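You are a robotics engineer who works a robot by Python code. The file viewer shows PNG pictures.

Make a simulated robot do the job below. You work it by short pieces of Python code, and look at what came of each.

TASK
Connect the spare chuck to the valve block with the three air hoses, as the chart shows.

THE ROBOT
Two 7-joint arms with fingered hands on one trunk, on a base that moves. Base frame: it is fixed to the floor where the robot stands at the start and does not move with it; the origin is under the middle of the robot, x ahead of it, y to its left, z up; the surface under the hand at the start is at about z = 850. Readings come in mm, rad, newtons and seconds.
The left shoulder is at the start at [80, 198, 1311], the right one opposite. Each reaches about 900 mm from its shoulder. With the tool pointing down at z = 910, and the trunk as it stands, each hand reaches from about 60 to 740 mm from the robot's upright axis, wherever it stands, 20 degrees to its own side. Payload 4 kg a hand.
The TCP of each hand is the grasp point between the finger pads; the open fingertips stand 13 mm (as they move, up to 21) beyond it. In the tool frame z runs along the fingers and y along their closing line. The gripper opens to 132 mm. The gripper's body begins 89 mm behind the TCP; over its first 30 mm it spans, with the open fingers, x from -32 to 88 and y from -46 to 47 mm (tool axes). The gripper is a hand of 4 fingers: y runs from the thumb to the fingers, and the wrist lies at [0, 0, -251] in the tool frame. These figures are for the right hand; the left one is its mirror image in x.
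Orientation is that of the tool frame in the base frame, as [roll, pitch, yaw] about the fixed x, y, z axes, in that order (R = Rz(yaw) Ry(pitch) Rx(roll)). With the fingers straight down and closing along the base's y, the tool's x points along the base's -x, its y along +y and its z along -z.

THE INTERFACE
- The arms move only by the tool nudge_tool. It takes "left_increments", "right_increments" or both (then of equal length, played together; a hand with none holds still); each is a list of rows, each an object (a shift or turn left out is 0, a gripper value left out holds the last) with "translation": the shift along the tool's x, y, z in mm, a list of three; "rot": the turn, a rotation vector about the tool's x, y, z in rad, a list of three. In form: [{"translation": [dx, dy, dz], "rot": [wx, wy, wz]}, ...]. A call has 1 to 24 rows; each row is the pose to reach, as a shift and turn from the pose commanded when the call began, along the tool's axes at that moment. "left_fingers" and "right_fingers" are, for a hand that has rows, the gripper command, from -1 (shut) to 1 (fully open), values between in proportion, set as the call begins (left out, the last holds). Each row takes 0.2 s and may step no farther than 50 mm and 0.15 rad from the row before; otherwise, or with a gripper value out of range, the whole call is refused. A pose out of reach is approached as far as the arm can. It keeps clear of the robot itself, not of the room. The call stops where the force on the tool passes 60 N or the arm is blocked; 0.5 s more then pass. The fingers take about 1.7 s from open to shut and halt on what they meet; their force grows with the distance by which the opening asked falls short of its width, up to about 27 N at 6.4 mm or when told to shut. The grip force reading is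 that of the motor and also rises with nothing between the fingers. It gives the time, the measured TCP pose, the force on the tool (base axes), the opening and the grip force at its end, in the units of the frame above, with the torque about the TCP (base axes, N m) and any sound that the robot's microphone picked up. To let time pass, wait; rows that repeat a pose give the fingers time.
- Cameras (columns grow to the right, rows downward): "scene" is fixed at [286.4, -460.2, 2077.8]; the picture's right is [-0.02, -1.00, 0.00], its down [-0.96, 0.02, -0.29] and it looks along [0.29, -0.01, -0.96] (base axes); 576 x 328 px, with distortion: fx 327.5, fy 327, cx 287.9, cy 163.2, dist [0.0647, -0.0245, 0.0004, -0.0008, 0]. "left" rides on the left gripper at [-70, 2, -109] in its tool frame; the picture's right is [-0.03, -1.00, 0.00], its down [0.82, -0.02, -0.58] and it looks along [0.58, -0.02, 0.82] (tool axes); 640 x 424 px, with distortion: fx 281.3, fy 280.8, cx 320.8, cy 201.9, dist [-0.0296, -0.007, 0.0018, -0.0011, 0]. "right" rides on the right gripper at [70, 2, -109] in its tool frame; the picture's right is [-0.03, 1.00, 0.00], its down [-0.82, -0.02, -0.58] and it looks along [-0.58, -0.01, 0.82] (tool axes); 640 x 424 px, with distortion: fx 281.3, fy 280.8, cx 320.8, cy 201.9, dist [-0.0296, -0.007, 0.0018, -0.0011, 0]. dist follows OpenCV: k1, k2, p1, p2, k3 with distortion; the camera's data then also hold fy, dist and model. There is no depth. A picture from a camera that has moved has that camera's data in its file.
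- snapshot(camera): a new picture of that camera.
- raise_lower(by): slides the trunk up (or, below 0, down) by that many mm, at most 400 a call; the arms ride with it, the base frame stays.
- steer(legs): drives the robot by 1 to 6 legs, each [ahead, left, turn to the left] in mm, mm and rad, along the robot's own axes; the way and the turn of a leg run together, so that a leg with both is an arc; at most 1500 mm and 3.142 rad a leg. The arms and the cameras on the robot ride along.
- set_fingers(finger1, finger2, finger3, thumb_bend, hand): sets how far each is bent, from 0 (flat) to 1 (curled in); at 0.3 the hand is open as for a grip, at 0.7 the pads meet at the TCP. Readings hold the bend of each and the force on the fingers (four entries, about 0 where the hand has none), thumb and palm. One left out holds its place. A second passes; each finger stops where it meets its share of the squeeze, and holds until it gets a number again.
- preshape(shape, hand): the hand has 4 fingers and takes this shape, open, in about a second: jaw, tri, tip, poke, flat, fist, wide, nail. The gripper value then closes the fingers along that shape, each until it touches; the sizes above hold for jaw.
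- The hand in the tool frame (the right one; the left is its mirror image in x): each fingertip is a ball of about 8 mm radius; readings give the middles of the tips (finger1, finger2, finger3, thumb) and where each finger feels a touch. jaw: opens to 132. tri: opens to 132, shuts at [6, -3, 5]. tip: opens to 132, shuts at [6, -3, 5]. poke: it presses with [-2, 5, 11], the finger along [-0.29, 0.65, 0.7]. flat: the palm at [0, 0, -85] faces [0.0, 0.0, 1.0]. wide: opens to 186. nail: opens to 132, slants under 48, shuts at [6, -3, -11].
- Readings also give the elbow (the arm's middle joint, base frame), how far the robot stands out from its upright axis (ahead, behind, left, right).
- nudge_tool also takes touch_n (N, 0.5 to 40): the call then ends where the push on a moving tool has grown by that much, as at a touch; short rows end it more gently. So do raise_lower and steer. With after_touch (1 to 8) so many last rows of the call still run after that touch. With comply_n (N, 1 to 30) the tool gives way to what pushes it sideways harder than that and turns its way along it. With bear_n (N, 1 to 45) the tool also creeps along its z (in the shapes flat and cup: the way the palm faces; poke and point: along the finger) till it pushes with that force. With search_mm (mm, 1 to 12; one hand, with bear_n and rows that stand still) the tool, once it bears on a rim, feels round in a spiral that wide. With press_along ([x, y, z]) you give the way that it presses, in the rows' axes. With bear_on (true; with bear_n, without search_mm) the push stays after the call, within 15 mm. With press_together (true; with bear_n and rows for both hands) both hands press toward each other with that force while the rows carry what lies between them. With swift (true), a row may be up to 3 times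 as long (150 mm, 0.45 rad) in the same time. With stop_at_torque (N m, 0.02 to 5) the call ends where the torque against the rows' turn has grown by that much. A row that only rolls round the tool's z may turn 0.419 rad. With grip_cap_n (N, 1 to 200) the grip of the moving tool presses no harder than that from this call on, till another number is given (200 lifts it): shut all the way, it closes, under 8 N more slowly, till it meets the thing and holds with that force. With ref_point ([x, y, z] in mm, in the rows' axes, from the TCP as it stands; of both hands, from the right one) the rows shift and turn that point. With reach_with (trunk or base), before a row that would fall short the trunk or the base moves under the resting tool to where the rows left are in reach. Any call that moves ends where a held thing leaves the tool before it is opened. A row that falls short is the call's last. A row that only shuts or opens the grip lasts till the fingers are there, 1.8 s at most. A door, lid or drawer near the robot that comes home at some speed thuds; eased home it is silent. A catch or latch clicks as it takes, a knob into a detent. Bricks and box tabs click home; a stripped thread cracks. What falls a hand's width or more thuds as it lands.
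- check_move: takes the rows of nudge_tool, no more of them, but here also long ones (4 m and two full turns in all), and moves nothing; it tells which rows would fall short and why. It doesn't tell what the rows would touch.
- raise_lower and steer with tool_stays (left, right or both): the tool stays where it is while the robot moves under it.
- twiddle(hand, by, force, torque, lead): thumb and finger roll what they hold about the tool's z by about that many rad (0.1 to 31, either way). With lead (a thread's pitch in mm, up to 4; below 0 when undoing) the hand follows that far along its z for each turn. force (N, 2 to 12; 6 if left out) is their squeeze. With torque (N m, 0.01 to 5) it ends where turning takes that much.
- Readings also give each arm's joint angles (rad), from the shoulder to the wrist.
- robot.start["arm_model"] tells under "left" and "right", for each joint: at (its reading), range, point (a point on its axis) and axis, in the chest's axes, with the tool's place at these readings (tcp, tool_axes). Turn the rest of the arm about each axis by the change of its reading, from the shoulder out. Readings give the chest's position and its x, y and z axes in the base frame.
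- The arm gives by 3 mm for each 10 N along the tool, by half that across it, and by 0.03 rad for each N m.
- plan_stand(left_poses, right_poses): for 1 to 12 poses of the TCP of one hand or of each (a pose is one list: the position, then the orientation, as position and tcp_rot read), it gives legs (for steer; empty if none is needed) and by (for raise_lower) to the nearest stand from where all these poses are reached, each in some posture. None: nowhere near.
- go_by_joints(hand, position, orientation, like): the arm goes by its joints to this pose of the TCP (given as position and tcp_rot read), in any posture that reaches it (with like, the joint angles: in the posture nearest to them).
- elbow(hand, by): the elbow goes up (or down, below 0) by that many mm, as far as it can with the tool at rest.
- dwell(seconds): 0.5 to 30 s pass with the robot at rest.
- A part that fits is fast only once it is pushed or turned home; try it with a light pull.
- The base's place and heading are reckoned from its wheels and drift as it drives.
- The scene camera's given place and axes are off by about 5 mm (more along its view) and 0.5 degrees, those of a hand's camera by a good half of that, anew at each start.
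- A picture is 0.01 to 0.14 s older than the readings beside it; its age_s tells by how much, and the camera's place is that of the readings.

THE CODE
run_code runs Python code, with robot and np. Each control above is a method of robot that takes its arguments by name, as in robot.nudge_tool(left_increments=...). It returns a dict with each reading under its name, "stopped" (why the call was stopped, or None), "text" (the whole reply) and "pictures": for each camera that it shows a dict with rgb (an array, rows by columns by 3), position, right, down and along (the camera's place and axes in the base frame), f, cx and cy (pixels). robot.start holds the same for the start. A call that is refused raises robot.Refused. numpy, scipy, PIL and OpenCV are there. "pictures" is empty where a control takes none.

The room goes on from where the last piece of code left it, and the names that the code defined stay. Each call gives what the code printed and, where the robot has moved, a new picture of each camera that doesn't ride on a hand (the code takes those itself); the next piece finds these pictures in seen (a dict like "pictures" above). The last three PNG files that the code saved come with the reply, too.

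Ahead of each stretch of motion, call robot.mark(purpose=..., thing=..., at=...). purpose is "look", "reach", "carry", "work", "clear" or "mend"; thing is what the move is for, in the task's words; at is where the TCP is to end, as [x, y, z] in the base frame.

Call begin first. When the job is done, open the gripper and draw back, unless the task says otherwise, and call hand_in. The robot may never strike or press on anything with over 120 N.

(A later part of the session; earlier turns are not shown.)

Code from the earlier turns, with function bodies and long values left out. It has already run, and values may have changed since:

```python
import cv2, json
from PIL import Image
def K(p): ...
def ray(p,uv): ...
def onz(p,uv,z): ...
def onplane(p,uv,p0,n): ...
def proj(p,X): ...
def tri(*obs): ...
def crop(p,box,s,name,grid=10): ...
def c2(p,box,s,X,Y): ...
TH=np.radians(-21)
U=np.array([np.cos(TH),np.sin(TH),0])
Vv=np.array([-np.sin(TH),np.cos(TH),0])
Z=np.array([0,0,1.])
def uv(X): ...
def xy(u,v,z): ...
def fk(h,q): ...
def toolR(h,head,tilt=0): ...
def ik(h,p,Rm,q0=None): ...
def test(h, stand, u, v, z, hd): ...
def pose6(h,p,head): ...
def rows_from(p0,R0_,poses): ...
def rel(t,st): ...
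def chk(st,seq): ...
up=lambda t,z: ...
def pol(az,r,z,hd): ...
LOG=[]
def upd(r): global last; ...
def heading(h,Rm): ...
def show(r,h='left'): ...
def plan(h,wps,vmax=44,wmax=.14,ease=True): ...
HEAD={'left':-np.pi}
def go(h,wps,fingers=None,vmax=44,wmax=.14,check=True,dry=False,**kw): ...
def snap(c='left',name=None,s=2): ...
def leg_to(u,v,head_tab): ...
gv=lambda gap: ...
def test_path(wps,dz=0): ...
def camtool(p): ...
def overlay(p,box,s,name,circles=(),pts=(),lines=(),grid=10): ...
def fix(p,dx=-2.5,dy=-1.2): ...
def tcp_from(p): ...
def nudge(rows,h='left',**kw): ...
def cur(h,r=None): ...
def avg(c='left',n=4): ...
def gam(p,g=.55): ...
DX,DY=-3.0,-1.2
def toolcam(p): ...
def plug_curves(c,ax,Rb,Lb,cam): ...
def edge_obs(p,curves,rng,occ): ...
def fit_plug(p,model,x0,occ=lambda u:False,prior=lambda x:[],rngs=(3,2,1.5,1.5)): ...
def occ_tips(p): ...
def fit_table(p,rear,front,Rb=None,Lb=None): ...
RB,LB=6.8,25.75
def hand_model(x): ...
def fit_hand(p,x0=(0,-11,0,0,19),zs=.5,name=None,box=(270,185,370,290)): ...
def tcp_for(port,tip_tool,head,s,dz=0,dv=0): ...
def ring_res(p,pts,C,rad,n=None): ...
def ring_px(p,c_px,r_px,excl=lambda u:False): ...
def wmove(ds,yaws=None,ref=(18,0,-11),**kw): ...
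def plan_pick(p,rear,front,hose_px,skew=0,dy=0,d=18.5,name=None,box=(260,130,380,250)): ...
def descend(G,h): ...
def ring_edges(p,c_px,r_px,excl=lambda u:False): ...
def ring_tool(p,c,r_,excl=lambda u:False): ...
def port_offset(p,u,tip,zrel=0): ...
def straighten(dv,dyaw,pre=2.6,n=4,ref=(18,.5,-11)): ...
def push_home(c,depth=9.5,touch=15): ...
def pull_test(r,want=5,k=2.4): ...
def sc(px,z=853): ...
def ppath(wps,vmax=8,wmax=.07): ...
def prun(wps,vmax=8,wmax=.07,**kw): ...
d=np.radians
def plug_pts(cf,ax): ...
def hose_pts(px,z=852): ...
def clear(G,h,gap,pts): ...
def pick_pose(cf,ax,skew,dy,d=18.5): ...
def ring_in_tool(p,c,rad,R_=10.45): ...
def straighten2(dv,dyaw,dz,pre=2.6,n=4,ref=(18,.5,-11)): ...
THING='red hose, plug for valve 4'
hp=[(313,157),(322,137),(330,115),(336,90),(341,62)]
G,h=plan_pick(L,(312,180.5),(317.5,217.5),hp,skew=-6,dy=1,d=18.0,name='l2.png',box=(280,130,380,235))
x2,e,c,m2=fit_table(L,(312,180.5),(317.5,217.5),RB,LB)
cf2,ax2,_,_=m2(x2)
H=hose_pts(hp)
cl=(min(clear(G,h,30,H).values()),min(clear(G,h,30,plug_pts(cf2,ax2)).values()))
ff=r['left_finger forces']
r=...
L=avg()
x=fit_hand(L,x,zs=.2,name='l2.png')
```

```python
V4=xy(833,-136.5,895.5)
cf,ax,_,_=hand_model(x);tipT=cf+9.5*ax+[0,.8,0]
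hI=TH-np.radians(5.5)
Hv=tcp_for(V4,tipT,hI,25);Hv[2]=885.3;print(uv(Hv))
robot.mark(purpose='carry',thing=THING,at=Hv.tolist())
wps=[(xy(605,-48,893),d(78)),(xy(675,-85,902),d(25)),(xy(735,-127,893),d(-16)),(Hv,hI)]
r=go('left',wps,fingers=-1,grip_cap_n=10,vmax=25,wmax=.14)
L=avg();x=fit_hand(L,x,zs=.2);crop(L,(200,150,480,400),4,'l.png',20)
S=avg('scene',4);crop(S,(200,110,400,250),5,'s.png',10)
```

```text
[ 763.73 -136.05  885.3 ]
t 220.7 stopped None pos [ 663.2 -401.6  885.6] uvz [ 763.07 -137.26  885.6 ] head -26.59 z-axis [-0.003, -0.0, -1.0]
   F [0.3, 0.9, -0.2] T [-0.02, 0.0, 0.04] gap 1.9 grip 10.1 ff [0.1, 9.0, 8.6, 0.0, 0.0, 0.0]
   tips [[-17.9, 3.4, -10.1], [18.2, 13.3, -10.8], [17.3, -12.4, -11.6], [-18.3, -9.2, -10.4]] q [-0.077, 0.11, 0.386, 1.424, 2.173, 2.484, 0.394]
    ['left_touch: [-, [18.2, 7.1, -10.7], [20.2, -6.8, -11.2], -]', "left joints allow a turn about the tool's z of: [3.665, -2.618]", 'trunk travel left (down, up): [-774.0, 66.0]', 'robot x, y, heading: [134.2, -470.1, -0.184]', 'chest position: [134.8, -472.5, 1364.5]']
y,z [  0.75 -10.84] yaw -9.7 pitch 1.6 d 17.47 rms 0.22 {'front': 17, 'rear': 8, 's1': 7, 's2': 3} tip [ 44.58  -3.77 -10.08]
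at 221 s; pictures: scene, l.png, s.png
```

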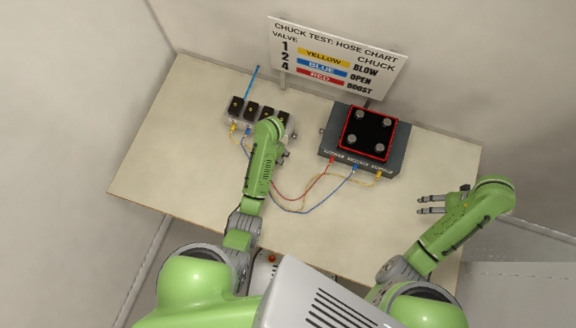

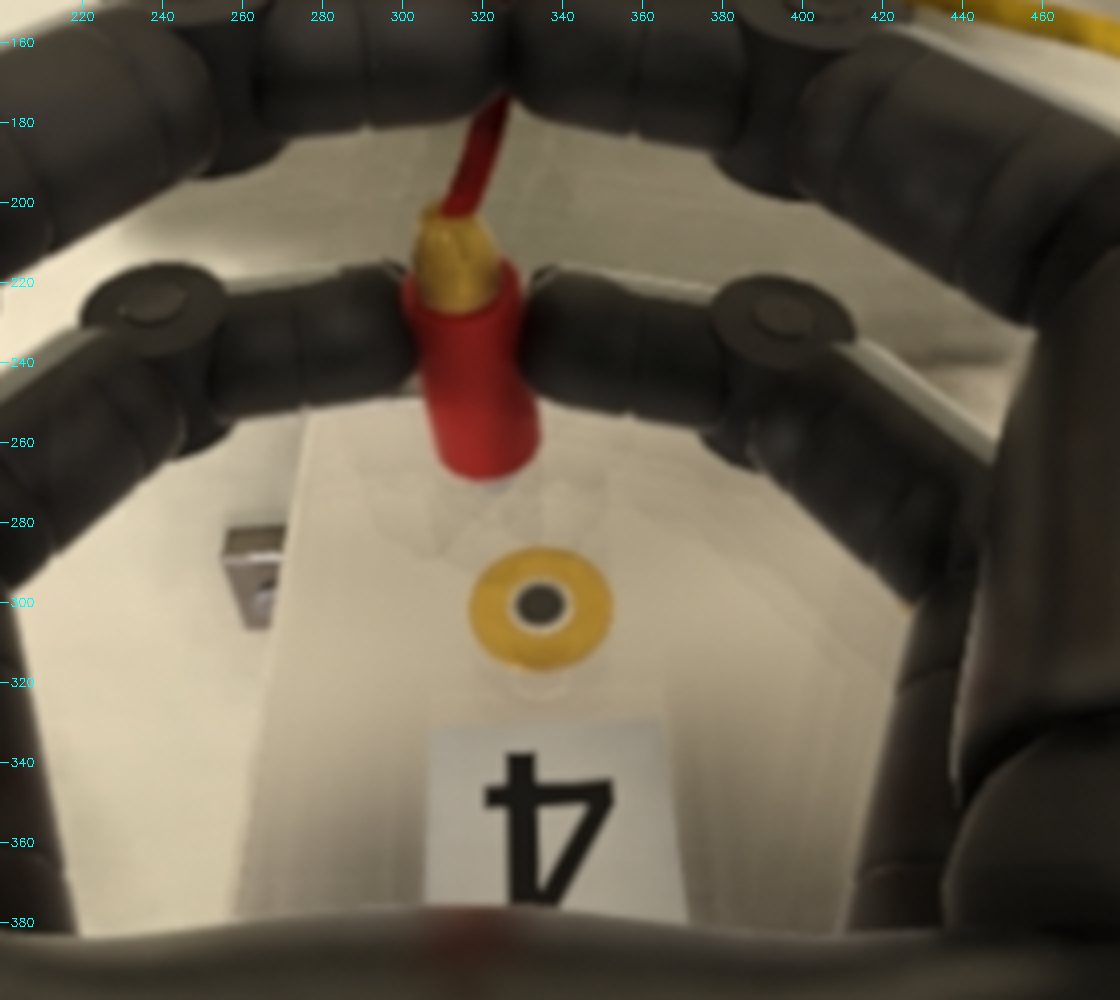

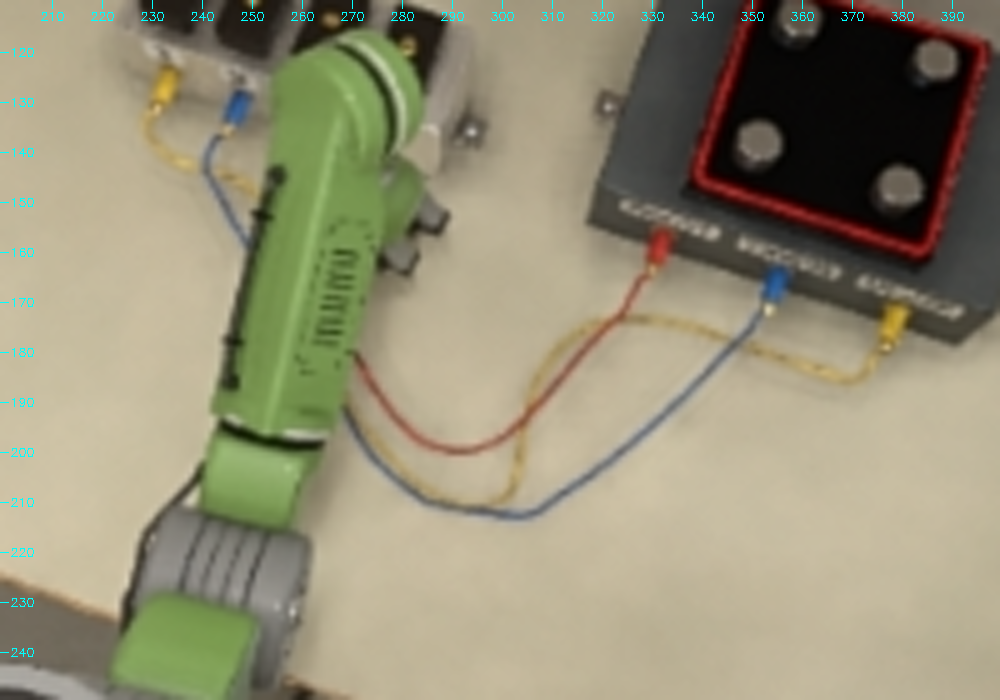

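```python
x=fit_hand(L,x,zs=.2,name='l.png');cf,ax,_,_=hand_model(x);tipT=cf+9.5*ax
u_,k_,e_,n_=ring_px(L,(334.5,301.5),17);print(u_,k_,e_,n_)
print('tcp',uv(L['tcp'][0]))
q=fix(L,DX,DY);o_,d_=ray(q,u_);tipW=L['tcp'][0]+L['tcp'][1]@tipT
for R_ in (10.3,10.4,10.5): print(R_,uv(o_+d_/np.linalg.norm(d_)*R_/k_),uv(o_+d_/np.linalg.norm(d_)*R_/k_-tipW))
print('tip',uv(tipW))
```

```text
y,z [  0.77 -10.84] yaw -9.7 pitch 1.6 d 17.48 rms 0.22 {'front': 17, 'rear': 8, 's1': 7, 's2': 3} tip [ 44.58  -3.79 -10.07]
[334.73 300.98] 0.06000846039903195 0.06299471383320743 72
tcp [ 762.22 -135.23  885.65]
10.3 [ 833.3  -131.31  895.6 ] [26.32  4.5  -0.01]
10.4 [ 834.66 -131.32  894.64] [27.69  4.49 -0.96]
10.5 [ 836.02 -131.33  893.68] [29.05  4.49 -1.92]
tip [ 806.97 -135.81  895.61]
at 221 s; pictures: l.png
```

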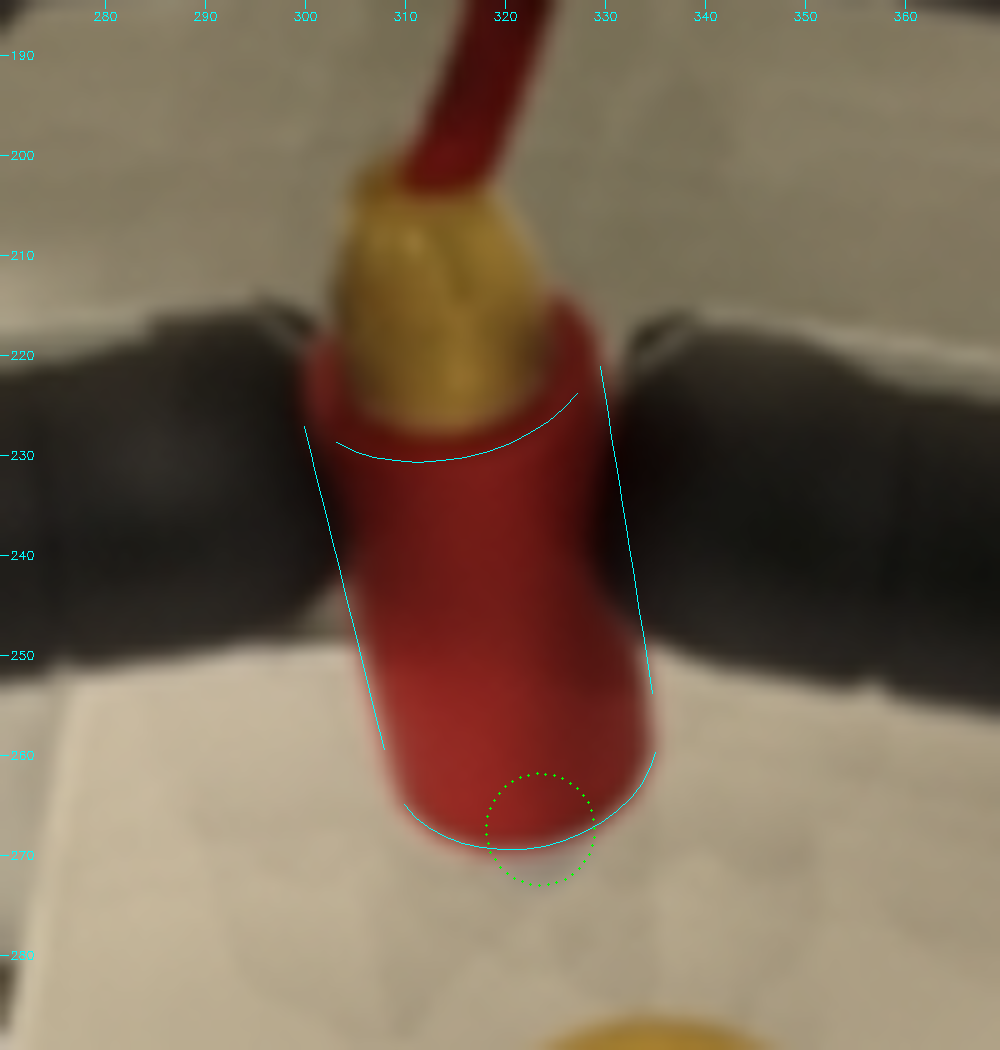

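```python
D=27.4;c=Vv*4.4-Z*0.3
robot.mark(purpose='carry',thing=THING,at=(cur('left')[0]+U*(D+2)+c).tolist())
r=wmove([c*.5+U*4.2,c*.9+U*8.6]+[c+U*s for s in (13.5,18.3,D-5,D-2.5,D-.7,D+.8,D+2.2,D+3.6,D+5,D+6.4)],touch_n=4)
L=avg();x=fit_hand(L,x,zs=.2);crop(L,(260,190,390,330),8,'l.png',10);print(uv(L['tcp'][0]))
X=ring_in_tool(L,(323.5,270),19)
```

```text
t 223.3 stopped stopped in row 11 (left hand): the force on the tool changed by as much as was asked; the commanded pose now lies on the row's line, as far along as the tool got pos [ 690.2 -407.7  885.5] uvz [ 790.46 -133.28  885.5 ] head -26.59 z-axis [-0.002, -0.001, -1.0]
   F [-0.9, -0.3, 0.4] T [0.01, -0.05, -0.02] gap 2.1 grip 10.0 ff [0.0, 9.5, 8.5, 0.0, 0.0, 0.0]
   tips [[-17.9, 3.4, -10.1], [18.2, 13.3, -10.8], [17.3, -12.4, -11.6], [-18.3, -9.2, -10.4]] q [-0.072, 0.223, 0.33, 1.332, 2.225, 2.414, 0.442]
    ['left_touch: [-, [17.7, 7.3, -11.1], [18.8, -7.4, -11.0], -]', "left joints allow a turn about the tool's z of: [3.665, -2.618]", 'trunk travel left (down, up): [-774.0, 66.0]', 'robot x, y, heading: [134.2, -470.1, -0.184]', 'chest position: [134.8, -472.5, 1364.5]', "stopped in row 11 (left hand): the force on the tool changed by as much as was asked; the commanded pose now lies on the row's line, as far along as the tool got"]
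   F uvz [-0.73 -0.6   0.4 ]
y,z [  1.02 -10.76] yaw -8.9 pitch 0.1 d 17.42 rms 0.29 {'front': 17, 'rear': 6, 's1': 7, 's2': 4} tip [ 44.59  -3.16 -10.7 ]
[ 790.28 -131.54  885.84]
[322.5 270. ] 0.0689 0.07 44 ring in tool [45.  -2.9 -9.2] half width px
at 223 s; pictures: scene, l.png
```

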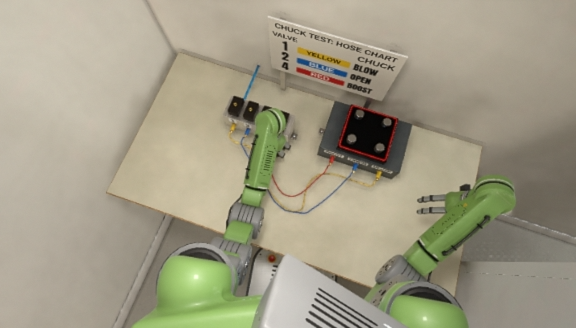

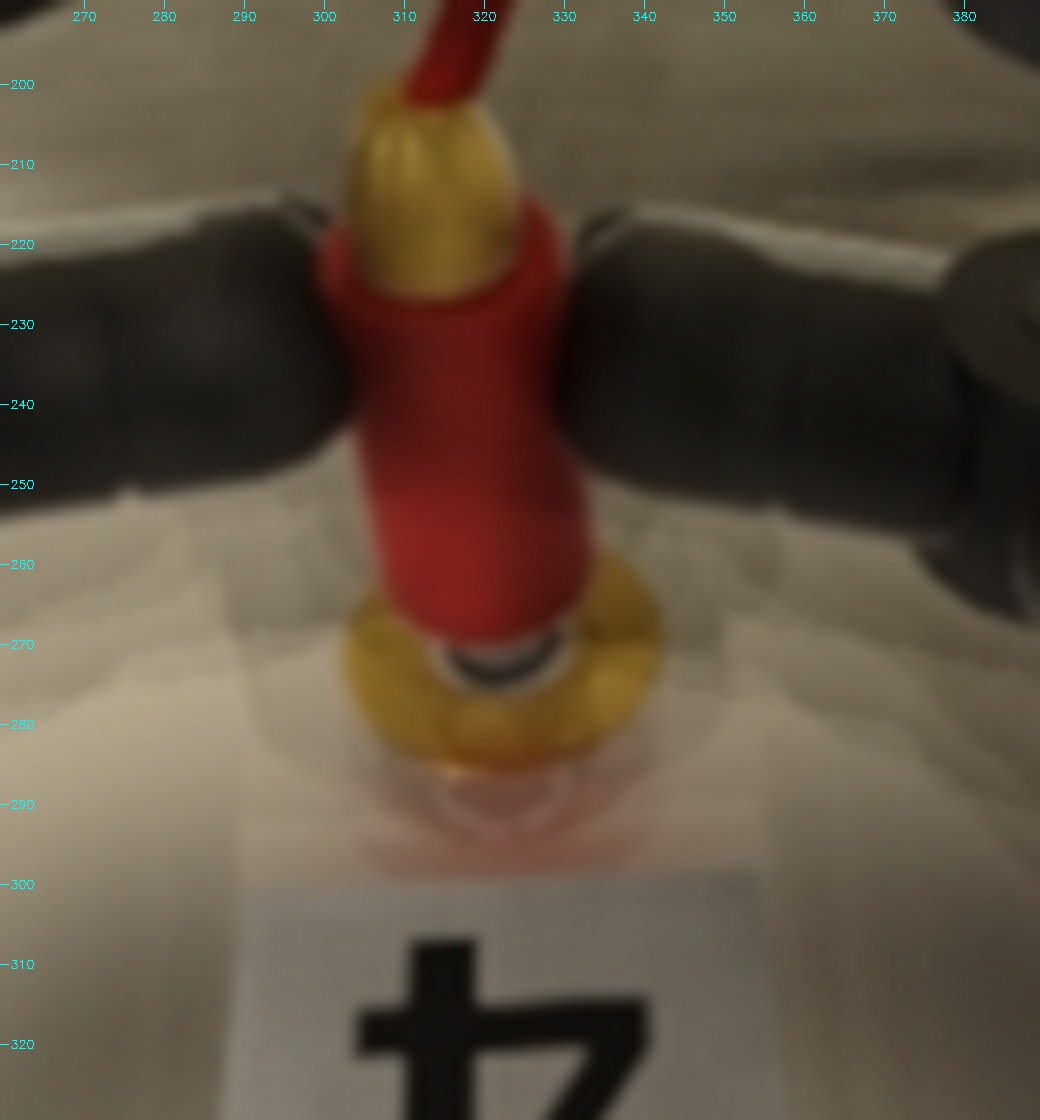

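```python
robot.mark(purpose='work',thing=THING+', press home',at=(cur('left')[0]+U*8+Vv*2).tolist())
r=straighten2(2.4,3.5,.2)
L=avg();x=fit_hand(L,(1.5,-10.8,-.07,0,17),zs=.2);crop(L,(260,190,390,330),8,'l.png',10);print(uv(L['tcp'][0]),np.degrees(heading('left',L['tcp'][1])-TH))
X=ring_in_tool(L,(316.5,269.5),19)
```

```text
t 224.7 stopped None pos [ 692.7 -408.2  885.3] uvz [ 792.98 -132.85  885.3 ] head -23.26 z-axis [0.001, -0.002, -1.0]
   F [-6.1, 0.9, 0.1] T [-0.04, -0.07, -0.09] gap 2.5 grip 6.1 ff [0.0, 7.3, 4.4, 0.1, 0.1, 0.1]
   tips [[-17.9, 3.4, -10.1], [17.3, 14.0, -11.2], [17.6, -11.2, -12.7], [-18.9, -10.4, -9.5]] q [-0.072, 0.232, 0.319, 1.332, 2.229, 2.407, 0.504]
    ['left_touch: [-, [17.4, 7.8, -11.3], [19.3, -6.9, -12.3], -]', "left joints allow a turn about the tool's z of: [3.665, -2.443]", 'trunk travel left (down, up): [-774.0, 66.0]', 'robot x, y, heading: [134.2, -470.1, -0.184]', 'chest position: [133.0, -471.1, 1364.8]']
   F uvz [-6.02 -1.35  0.1 ]
y,z [  1.96 -10.9 ] yaw -4.7 pitch 1.5 d 16.65 rms 0.26 {'front': 17, 'rear': 8, 's1': 5, 's2': 3} tip [ 44.05  -0.2  -10.22]
[ 791.64 -131.71  885.8 ] -2.3129097435088
[316.8 267.7] 0.0698 0.08 45 ring in tool [42.8  0.1 -9.6] half width px
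at 225 s; pictures: scene, l.png
```

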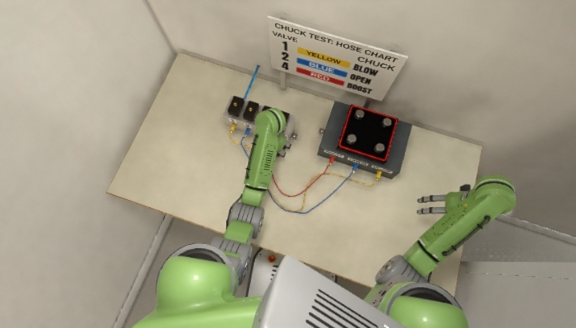

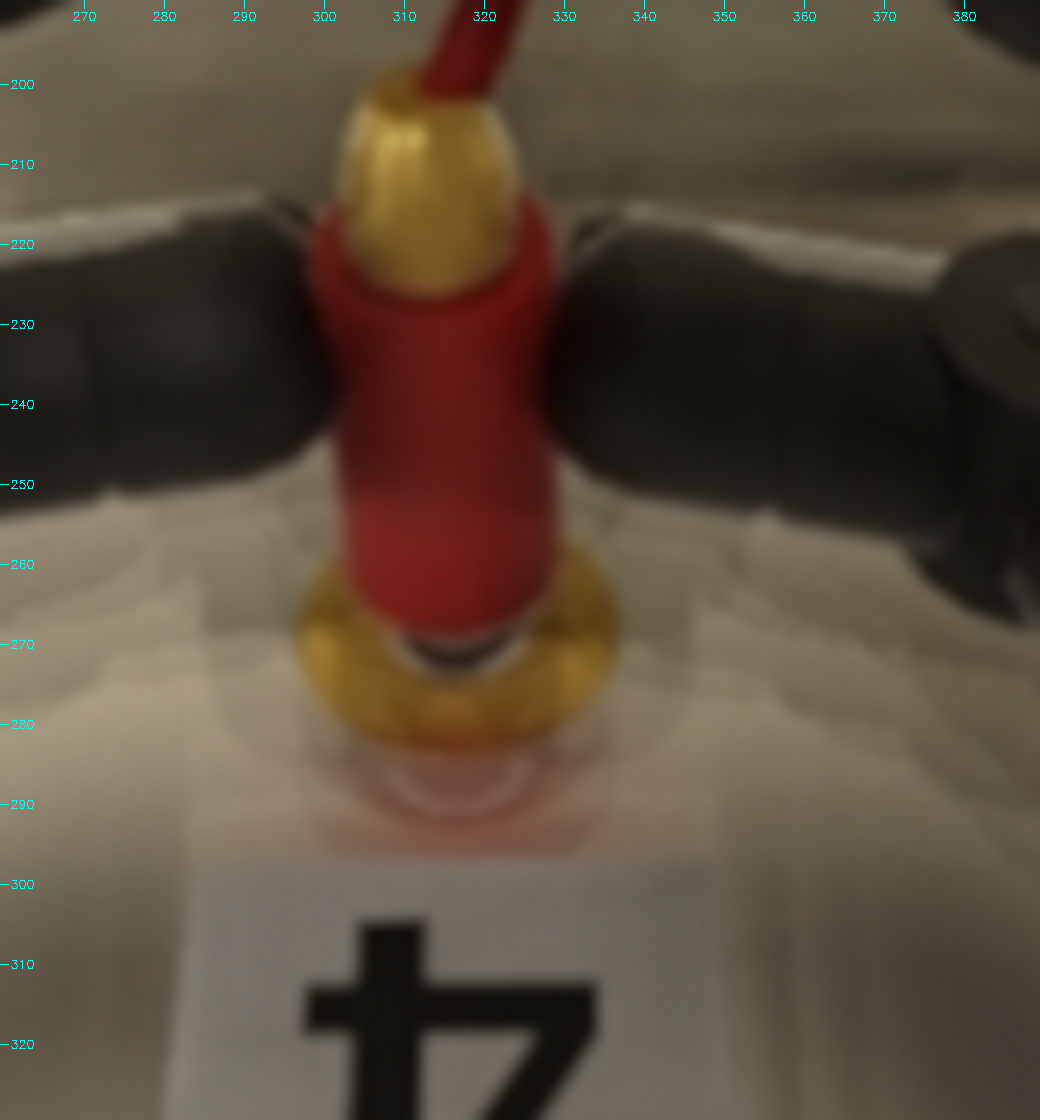

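```python
c=.4*Vv-.5*Z
r=wmove([c*.4,c*.8]+[c+U*s for s in np.linspace(.6,11.3,10)],left_fingers=-1,grip_cap_n=18,touch_n=16)
print('snap' in r['text'])
L=avg();crop(L,(260,190,390,330),8,'l.png',10);print(uv(L['tcp'][0]))
```

```text
t 227.5 stopped None pos [ 698.9 -410.2  884.2] uvz [ 799.48 -132.49  884.2 ] head -23.2 z-axis [0.0, -0.004, -1.0]
   F [-13.8, 3.8, -0.2] T [-0.05, -0.2, -0.07] gap 0.9 grip 17.9 ff [0.0, 16.8, 15.4, 0.1, 0.0, 0.0]
   tips [[-17.9, 3.4, -10.1], [17.6, 12.6, -10.2], [18.1, -10.7, -13.5], [-18.7, -8.4, -9.7]] q [-0.073, 0.271, 0.297, 1.299, 2.253, 2.374, 0.531]
    ['left_touch: [-, [17.9, 7.9, -11.9], [19.6, -5.4, -11.6], -]', "left joints allow a turn about the tool's z of: [3.665, -2.443]", 'trunk travel left (down, up): [-774.0, 66.0]', 'robot x, y, heading: [134.2, -470.1, -0.184]', 'chest position: [131.2, -471.5, 1363.7]', 'heard: snap']
   F uvz [-14.25  -1.4   -0.2 ]
True
[ 799.74 -132.46  883.78]
at 228 s; pictures: scene, l.png
```

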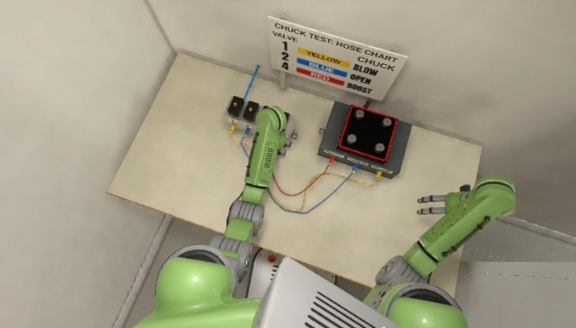

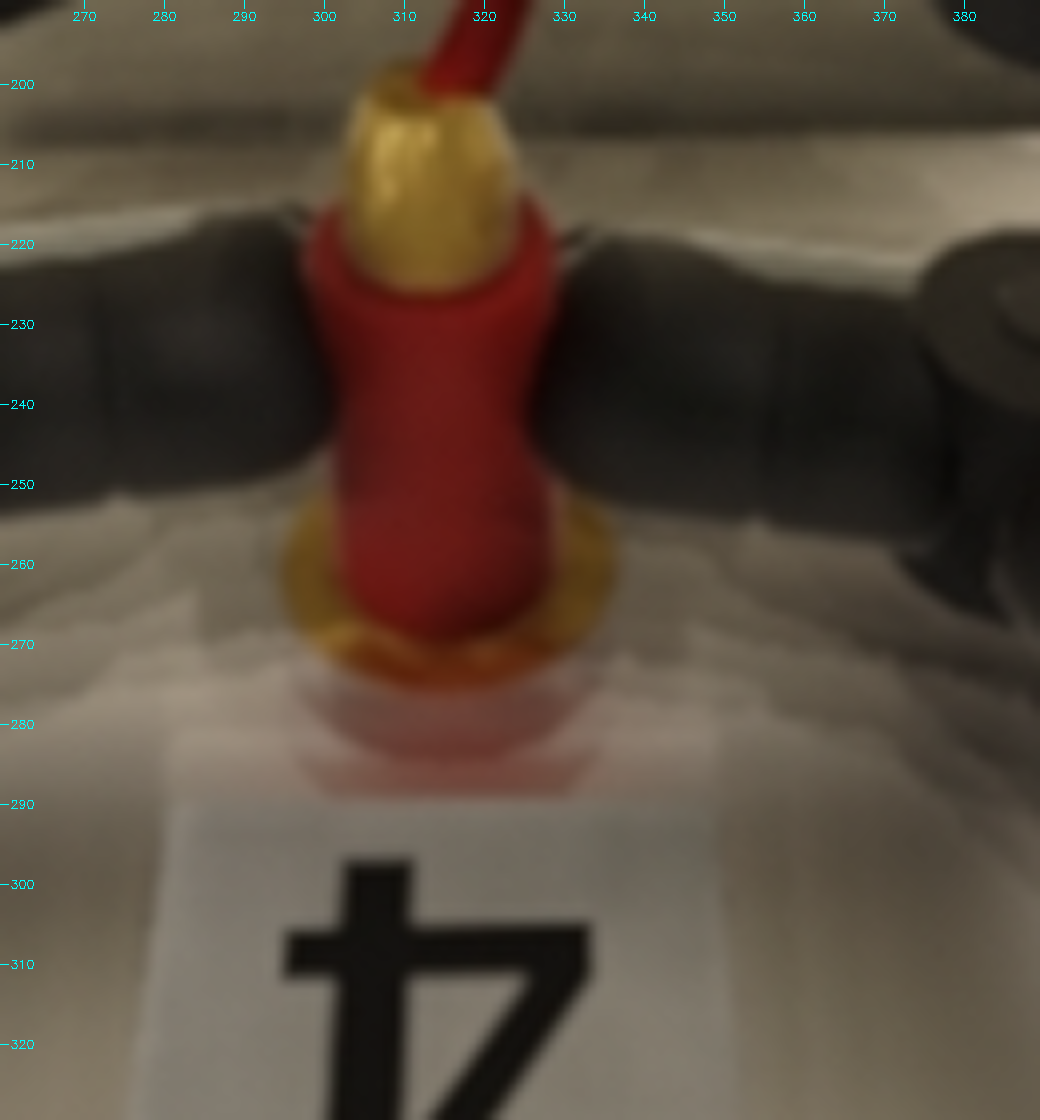

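```python
r=pull_test(r,want=5.5,k=2.15)
L=avg();crop(L,(260,190,390,330),6,'l.png',10);print(uv(L['tcp'][0]))
```

```text
t 229.0 stopped None pos [ 697.3 -409.   885.1] uvz [ 797.56 -131.94  885.1 ] head -23.26 z-axis [0.001, 0.0, -1.0]
   F [2.9, -3.6, -2.2] T [0.08, 0.08, -0.1] gap 0.7 grip 18.1 ff [0.0, 16.7, 13.7, 0.1, 0.0, 0.1]
   tips [[-17.9, 3.4, -10.1], [17.6, 12.6, -10.2], [17.9, -11.2, -11.7], [-18.7, -8.4, -9.7]] q [-0.073, 0.248, 0.314, 1.318, 2.234, 2.398, 0.511]
    ['left_mean force: [2.6, -3.26, -2.68]', 'left_touch: [-, [17.5, 8.2, -11.5], [18.9, -5.1, -11.9], -]', 'right_mean force: [0.25, 0.11, 0.13]', "left joints allow a turn about the tool's z of: [3.665, -2.443]", 'trunk travel left (down, up): [-774.0, 66.0]', 'robot x, y, heading: [134.4, -470.1, -0.184]', 'chest position: [136.1, -473.5, 1363.9]']
   F uvz [ 3.6  -2.11 -2.68]
[ 798.82 -131.82  885.32]
at 229 s; pictures: scene, l.png
```

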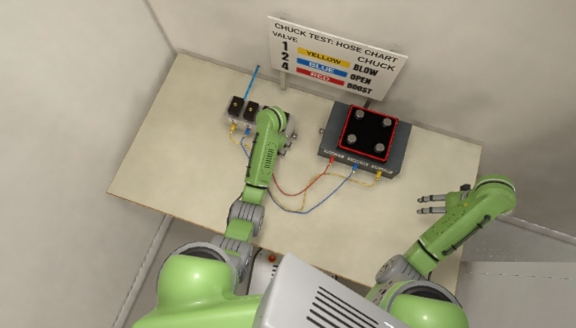

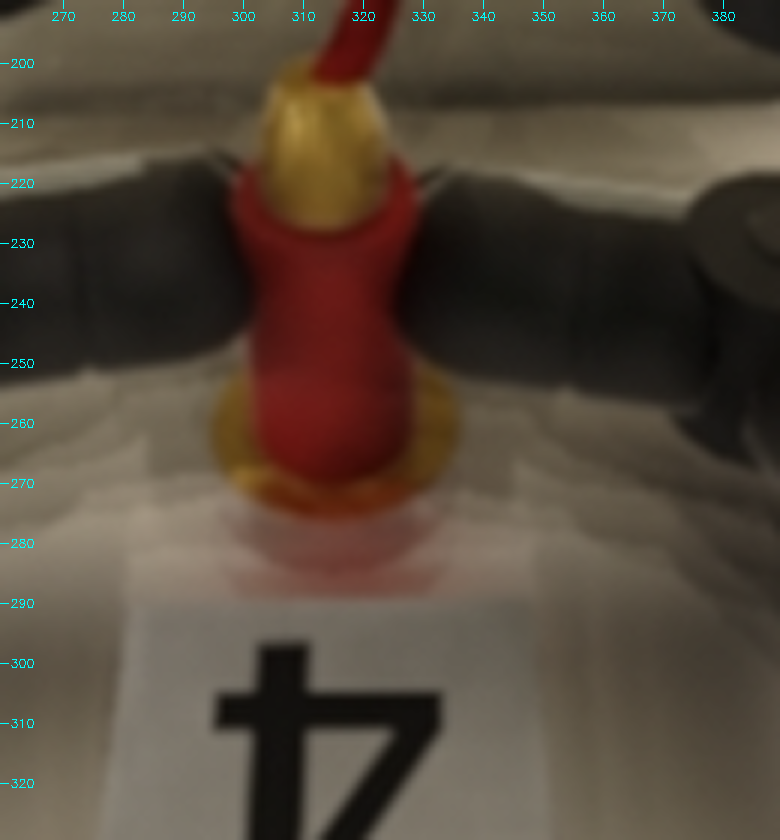

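```python
t,Rm=cur('left');h0=HEAD['left']
END=xy(670,120,1000)
go('left',[(t-3*U+23*Z,h0),(xy(755,-105,945),h0),(END,h0+d(15))],vmax=36,dry=True)
robot.mark(purpose='clear',thing=THING,at=END.tolist())
r=wmove([1.5*U-.7*Z-.6*Vv]*3+[U+3*Z-.6*Vv],left_fingers=gv(32))
t,Rm=cur('left')
r=go('left',[(t-3*U+20*Z,h0),(xy(770,-122,935),h0)],vmax=22)
r=go('left',[(xy(730,-50,975),h0+d(5)),(END,h0+d(15))],fingers=1,vmax=40,grip_cap_n=200)
S=avg('scene',5);crop(S,(200,10,430,240),5,'s.png',0)
```

```text
11 every row is in reach
left fingertips at the last pose, as now bent (base frame): [[648.0, -128.0, 1010.0], [682.0, -142.0, 1011.0], [686.0, -119.0, 1012.0], [649.0, -115.0, 1010.0]]
t 230.3 stopped None pos [ 695.4 -407.8  886.5] uvz [ 795.35 -131.51  886.5 ] head -23.2 z-axis [0.002, -0.003, -1.0]
   F [-0.1, 0.3, 0.6] T [0.04, 0.03, -0.01] gap 31.9 grip 0.1 ff [0.0, 0.1, 0.0, 0.0, 0.0, 0.0]
   tips [[-18.0, 23.7, -11.5], [17.9, 24.0, -11.3], [18.9, -24.4, -11.5], [-18.7, -23.8, -10.7]] q [-0.072, 0.243, 0.321, 1.323, 2.227, 2.41, 0.504]
    ["left joints allow a turn about the tool's z of: [3.665, -2.443]", 'trunk travel left (down, up): [-774.0, 66.0]', 'robot x, y, heading: [134.2, -470.0, -0.184]', 'chest position: [135.5, -472.3, 1364.8]']
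   F uvz [-0.2   0.24  0.6 ]
t 231.4 stopped None pos [ 677.9 -389.5  937. ] uvz [ 772.46 -120.69  937.  ] head -23.03 z-axis [0.003, -0.004, -1.0]
   F [0.0, 0.1, 1.2] T [0.03, 0.0, 0.02] gap 31.9 grip 0.1 ff [0.0, 0.0, 0.0, 0.1, 0.0, 0.0]
   tips [[-18.0, 23.7, -11.5], [17.9, 24.0, -11.3], [18.9, -24.4, -11.5], [-18.7, -23.8, -10.7]] q [-0.04, 0.093, 0.572, 1.36, 1.979, 2.717, 0.227]
    ["left joints allow a turn about the tool's z of: [3.665, -2.793]", 'trunk travel left (down, up): [-774.0, 66.0]', 'robot x, y, heading: [134.2, -470.1, -0.184]', 'chest position: [135.2, -471.9, 1364.8]']
t 234.2 stopped None pos [ 670.5 -128.1  999.3] uvz [671.87 120.69 999.3 ] head -8.48 z-axis [-0.003, 0.008, -1.0]
   F [0.3, 0.3, 0.0] T [-0.01, 0.02, 0.02] gap 132.1 grip 0.1 ff [0.0, 0.1, 0.1, 0.0, 0.0, 0.0]
   tips [[-18.0, 73.9, 6.1], [18.0, 73.8, 6.3], [18.2, -73.7, 5.1], [-19.3, -75.5, 4.9]] q [0.546, 0.005, 1.035, 1.012, 1.874, 2.822, -0.204]
    ["left joints allow a turn about the tool's z of: [3.142, -3.142]", 'trunk travel left (down, up): [-774.0, 66.0]', 'robot x, y, heading: [134.2, -470.1, -0.184]', 'chest position: [134.6, -471.2, 1364.1]']
at 234 s; pictures: scene, s.png
```

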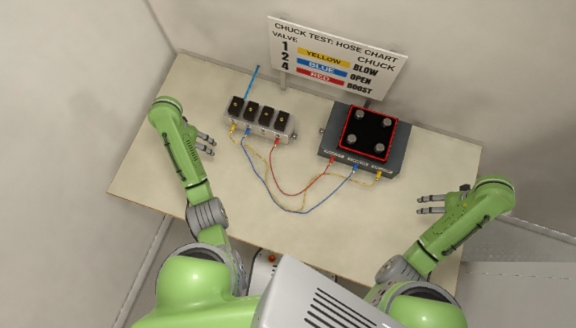

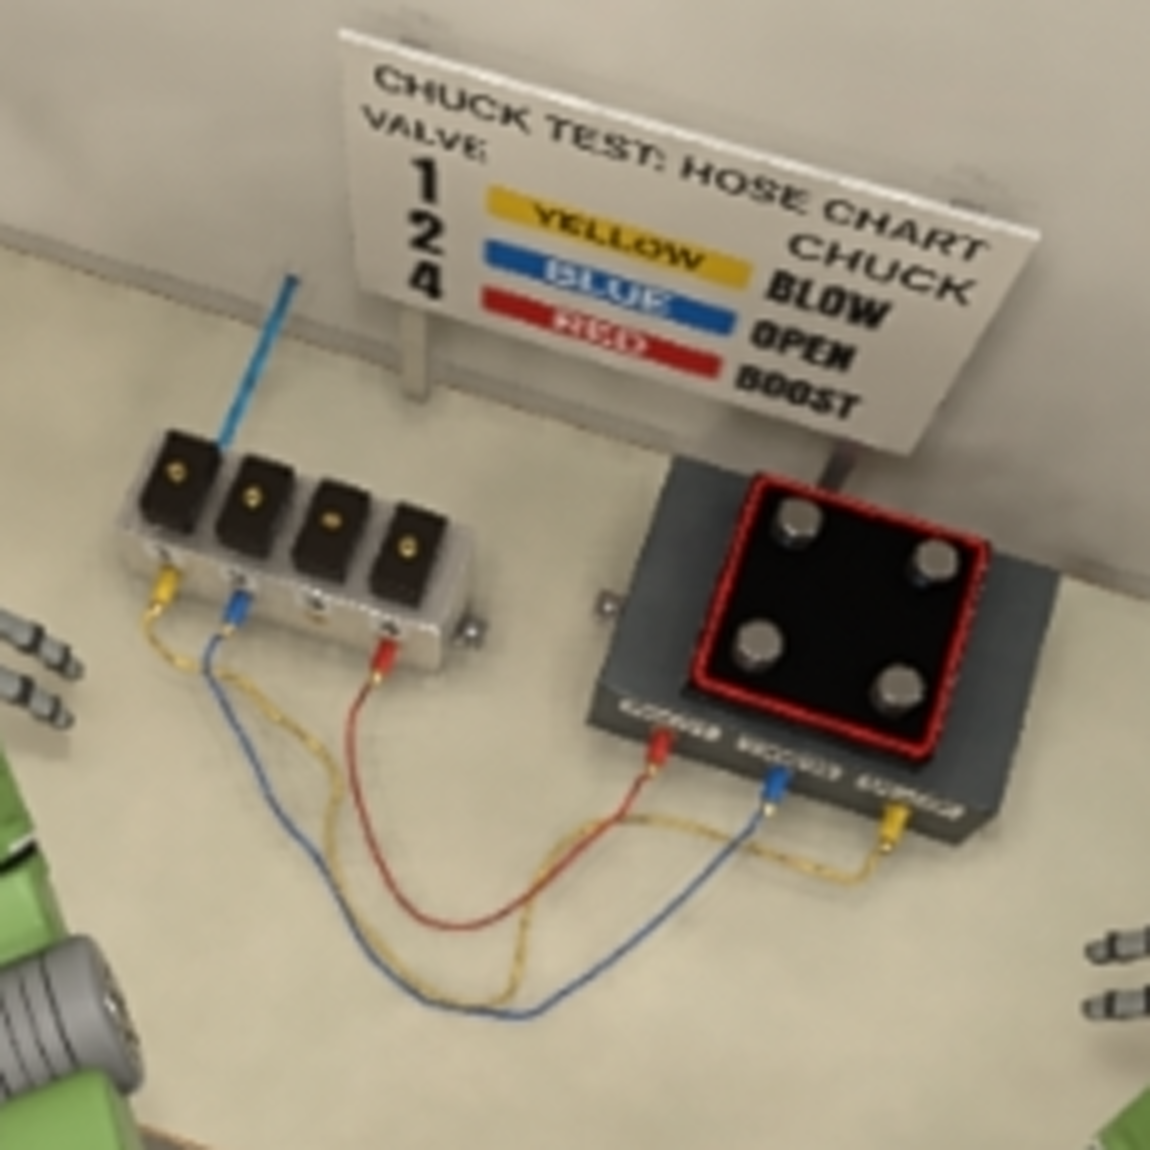

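```python
L=avg('left',3);Rr=avg('right',3)
a=cv2.resize(L['rgb'],None,fx=1.6,fy=1.6,interpolation=cv2.INTER_CUBIC);b=cv2.resize(Rr['rgb'],None,fx=1.6,fy=1.6,interpolation=cv2.INTER_CUBIC)
Image.fromarray(np.vstack([a,b])).save('hands.png')
s0=robot.start['pictures']['scene']['rgb']
Image.fromarray(cv2.resize(np.vstack([s0[10:270,100:500],S['rgb'][10:270,100:500]]),None,fx=2.5,fy=2.5,interpolation=cv2.INTER_CUBIC)).save('cmp.png')
mx=0
for l in LOG:
    for ln in l.get('text','').split('\n'):
        if 'heard' in ln: print(l.get('time'),ln)
    if 'left_wrist_force' in l: mx=max(mx,np.linalg.norm(l['left_wrist_force']))
print('largest force read',mx)
```

```text
47.4 heard: snap
75.2 heard: snap
152.8 heard: snap
177.2 heard: snap
203.9 heard: snap
227.5 heard: snap
largest force read 21.51604052794101
at 234 s; pictures: hands.png, cmp.png
```

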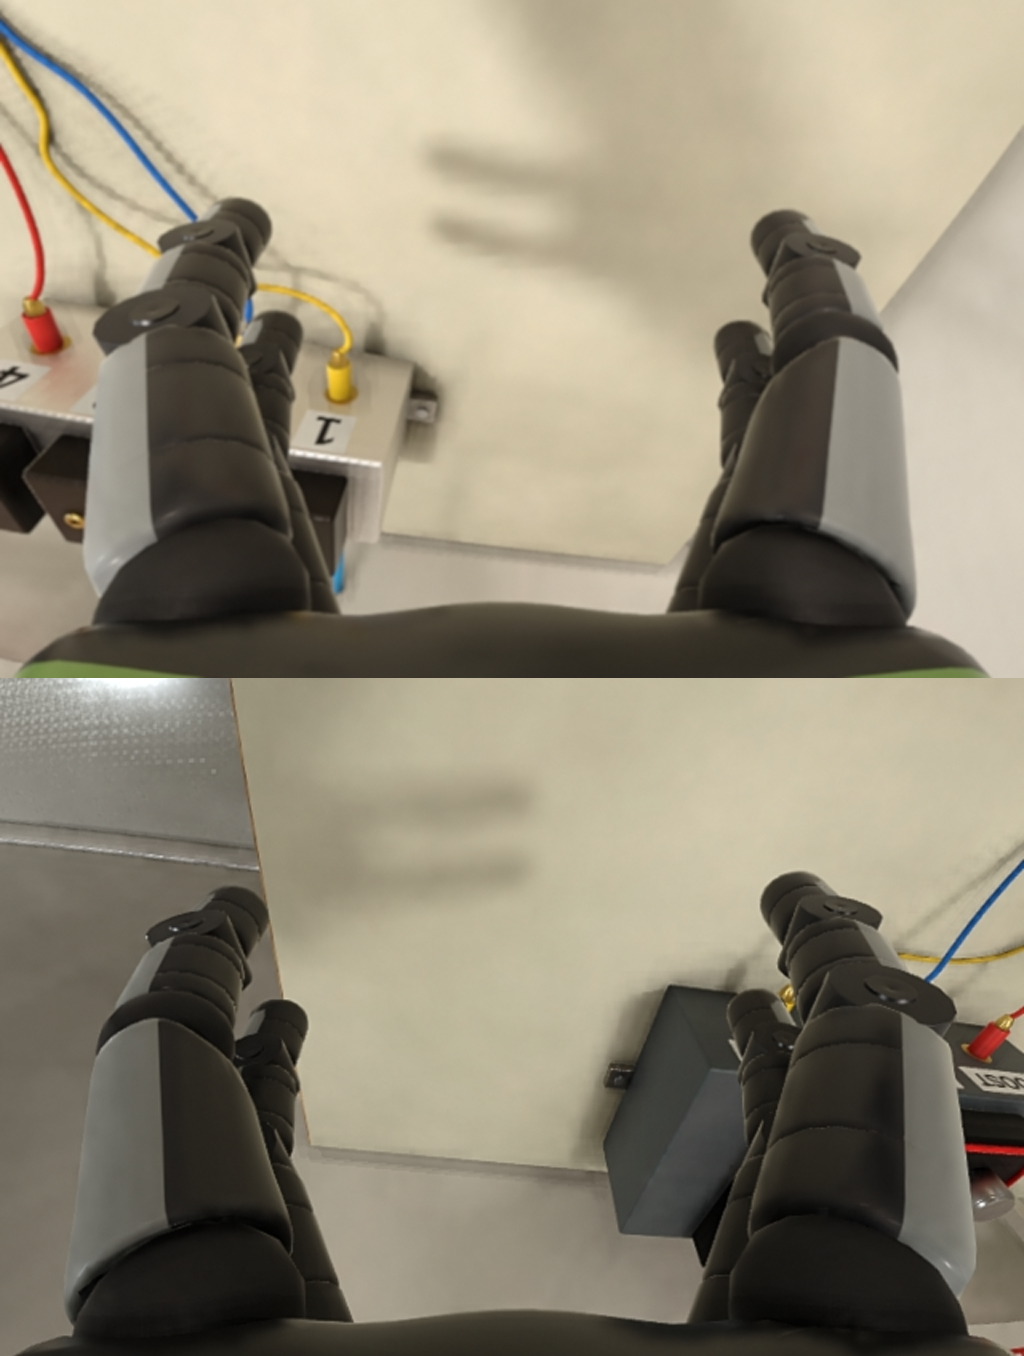

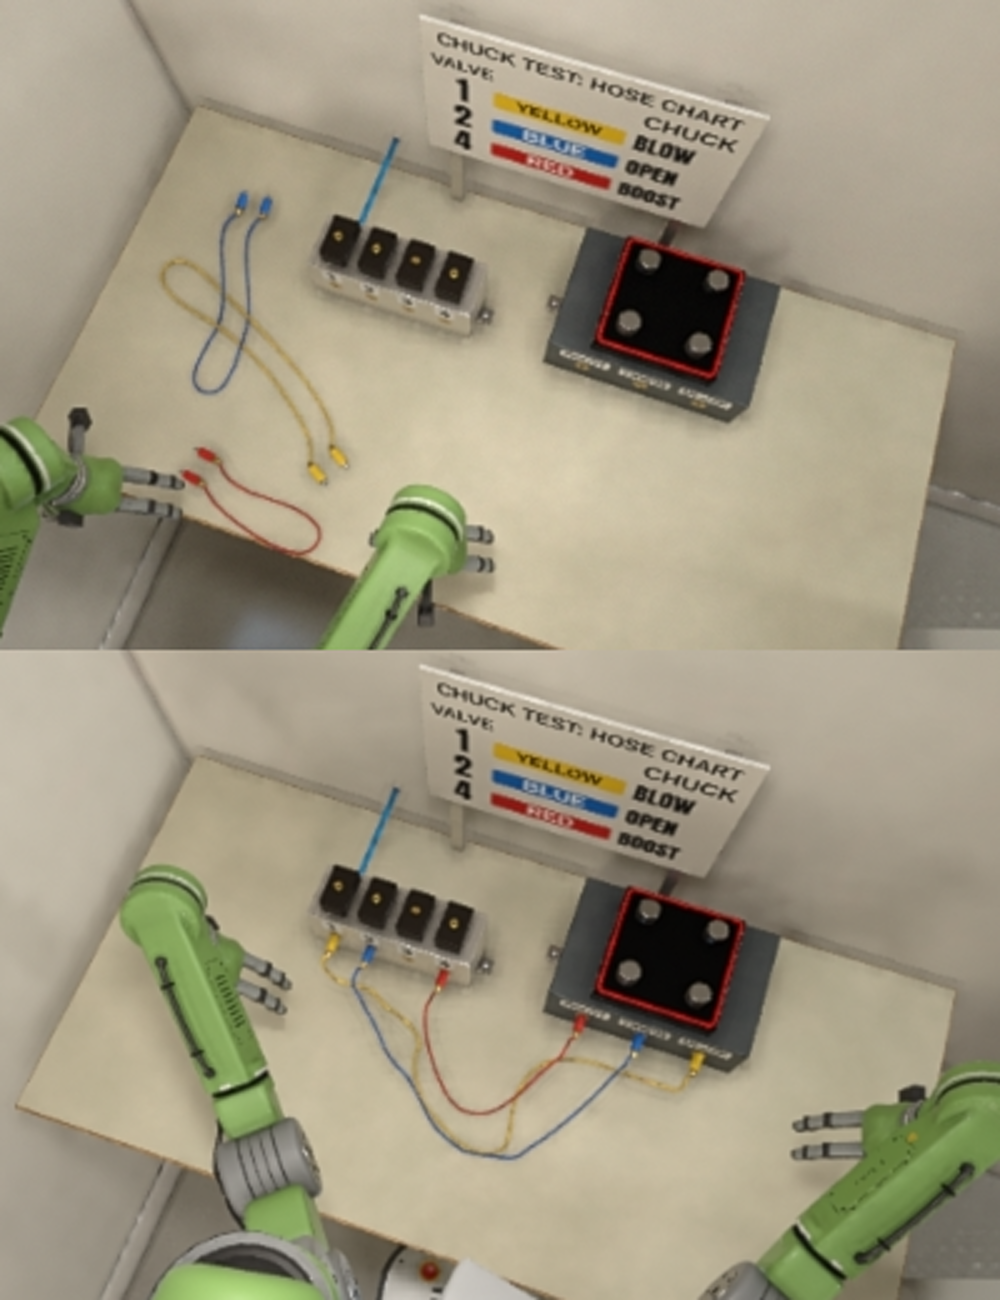

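Request:
hand_in()

```text
Handed in.
```

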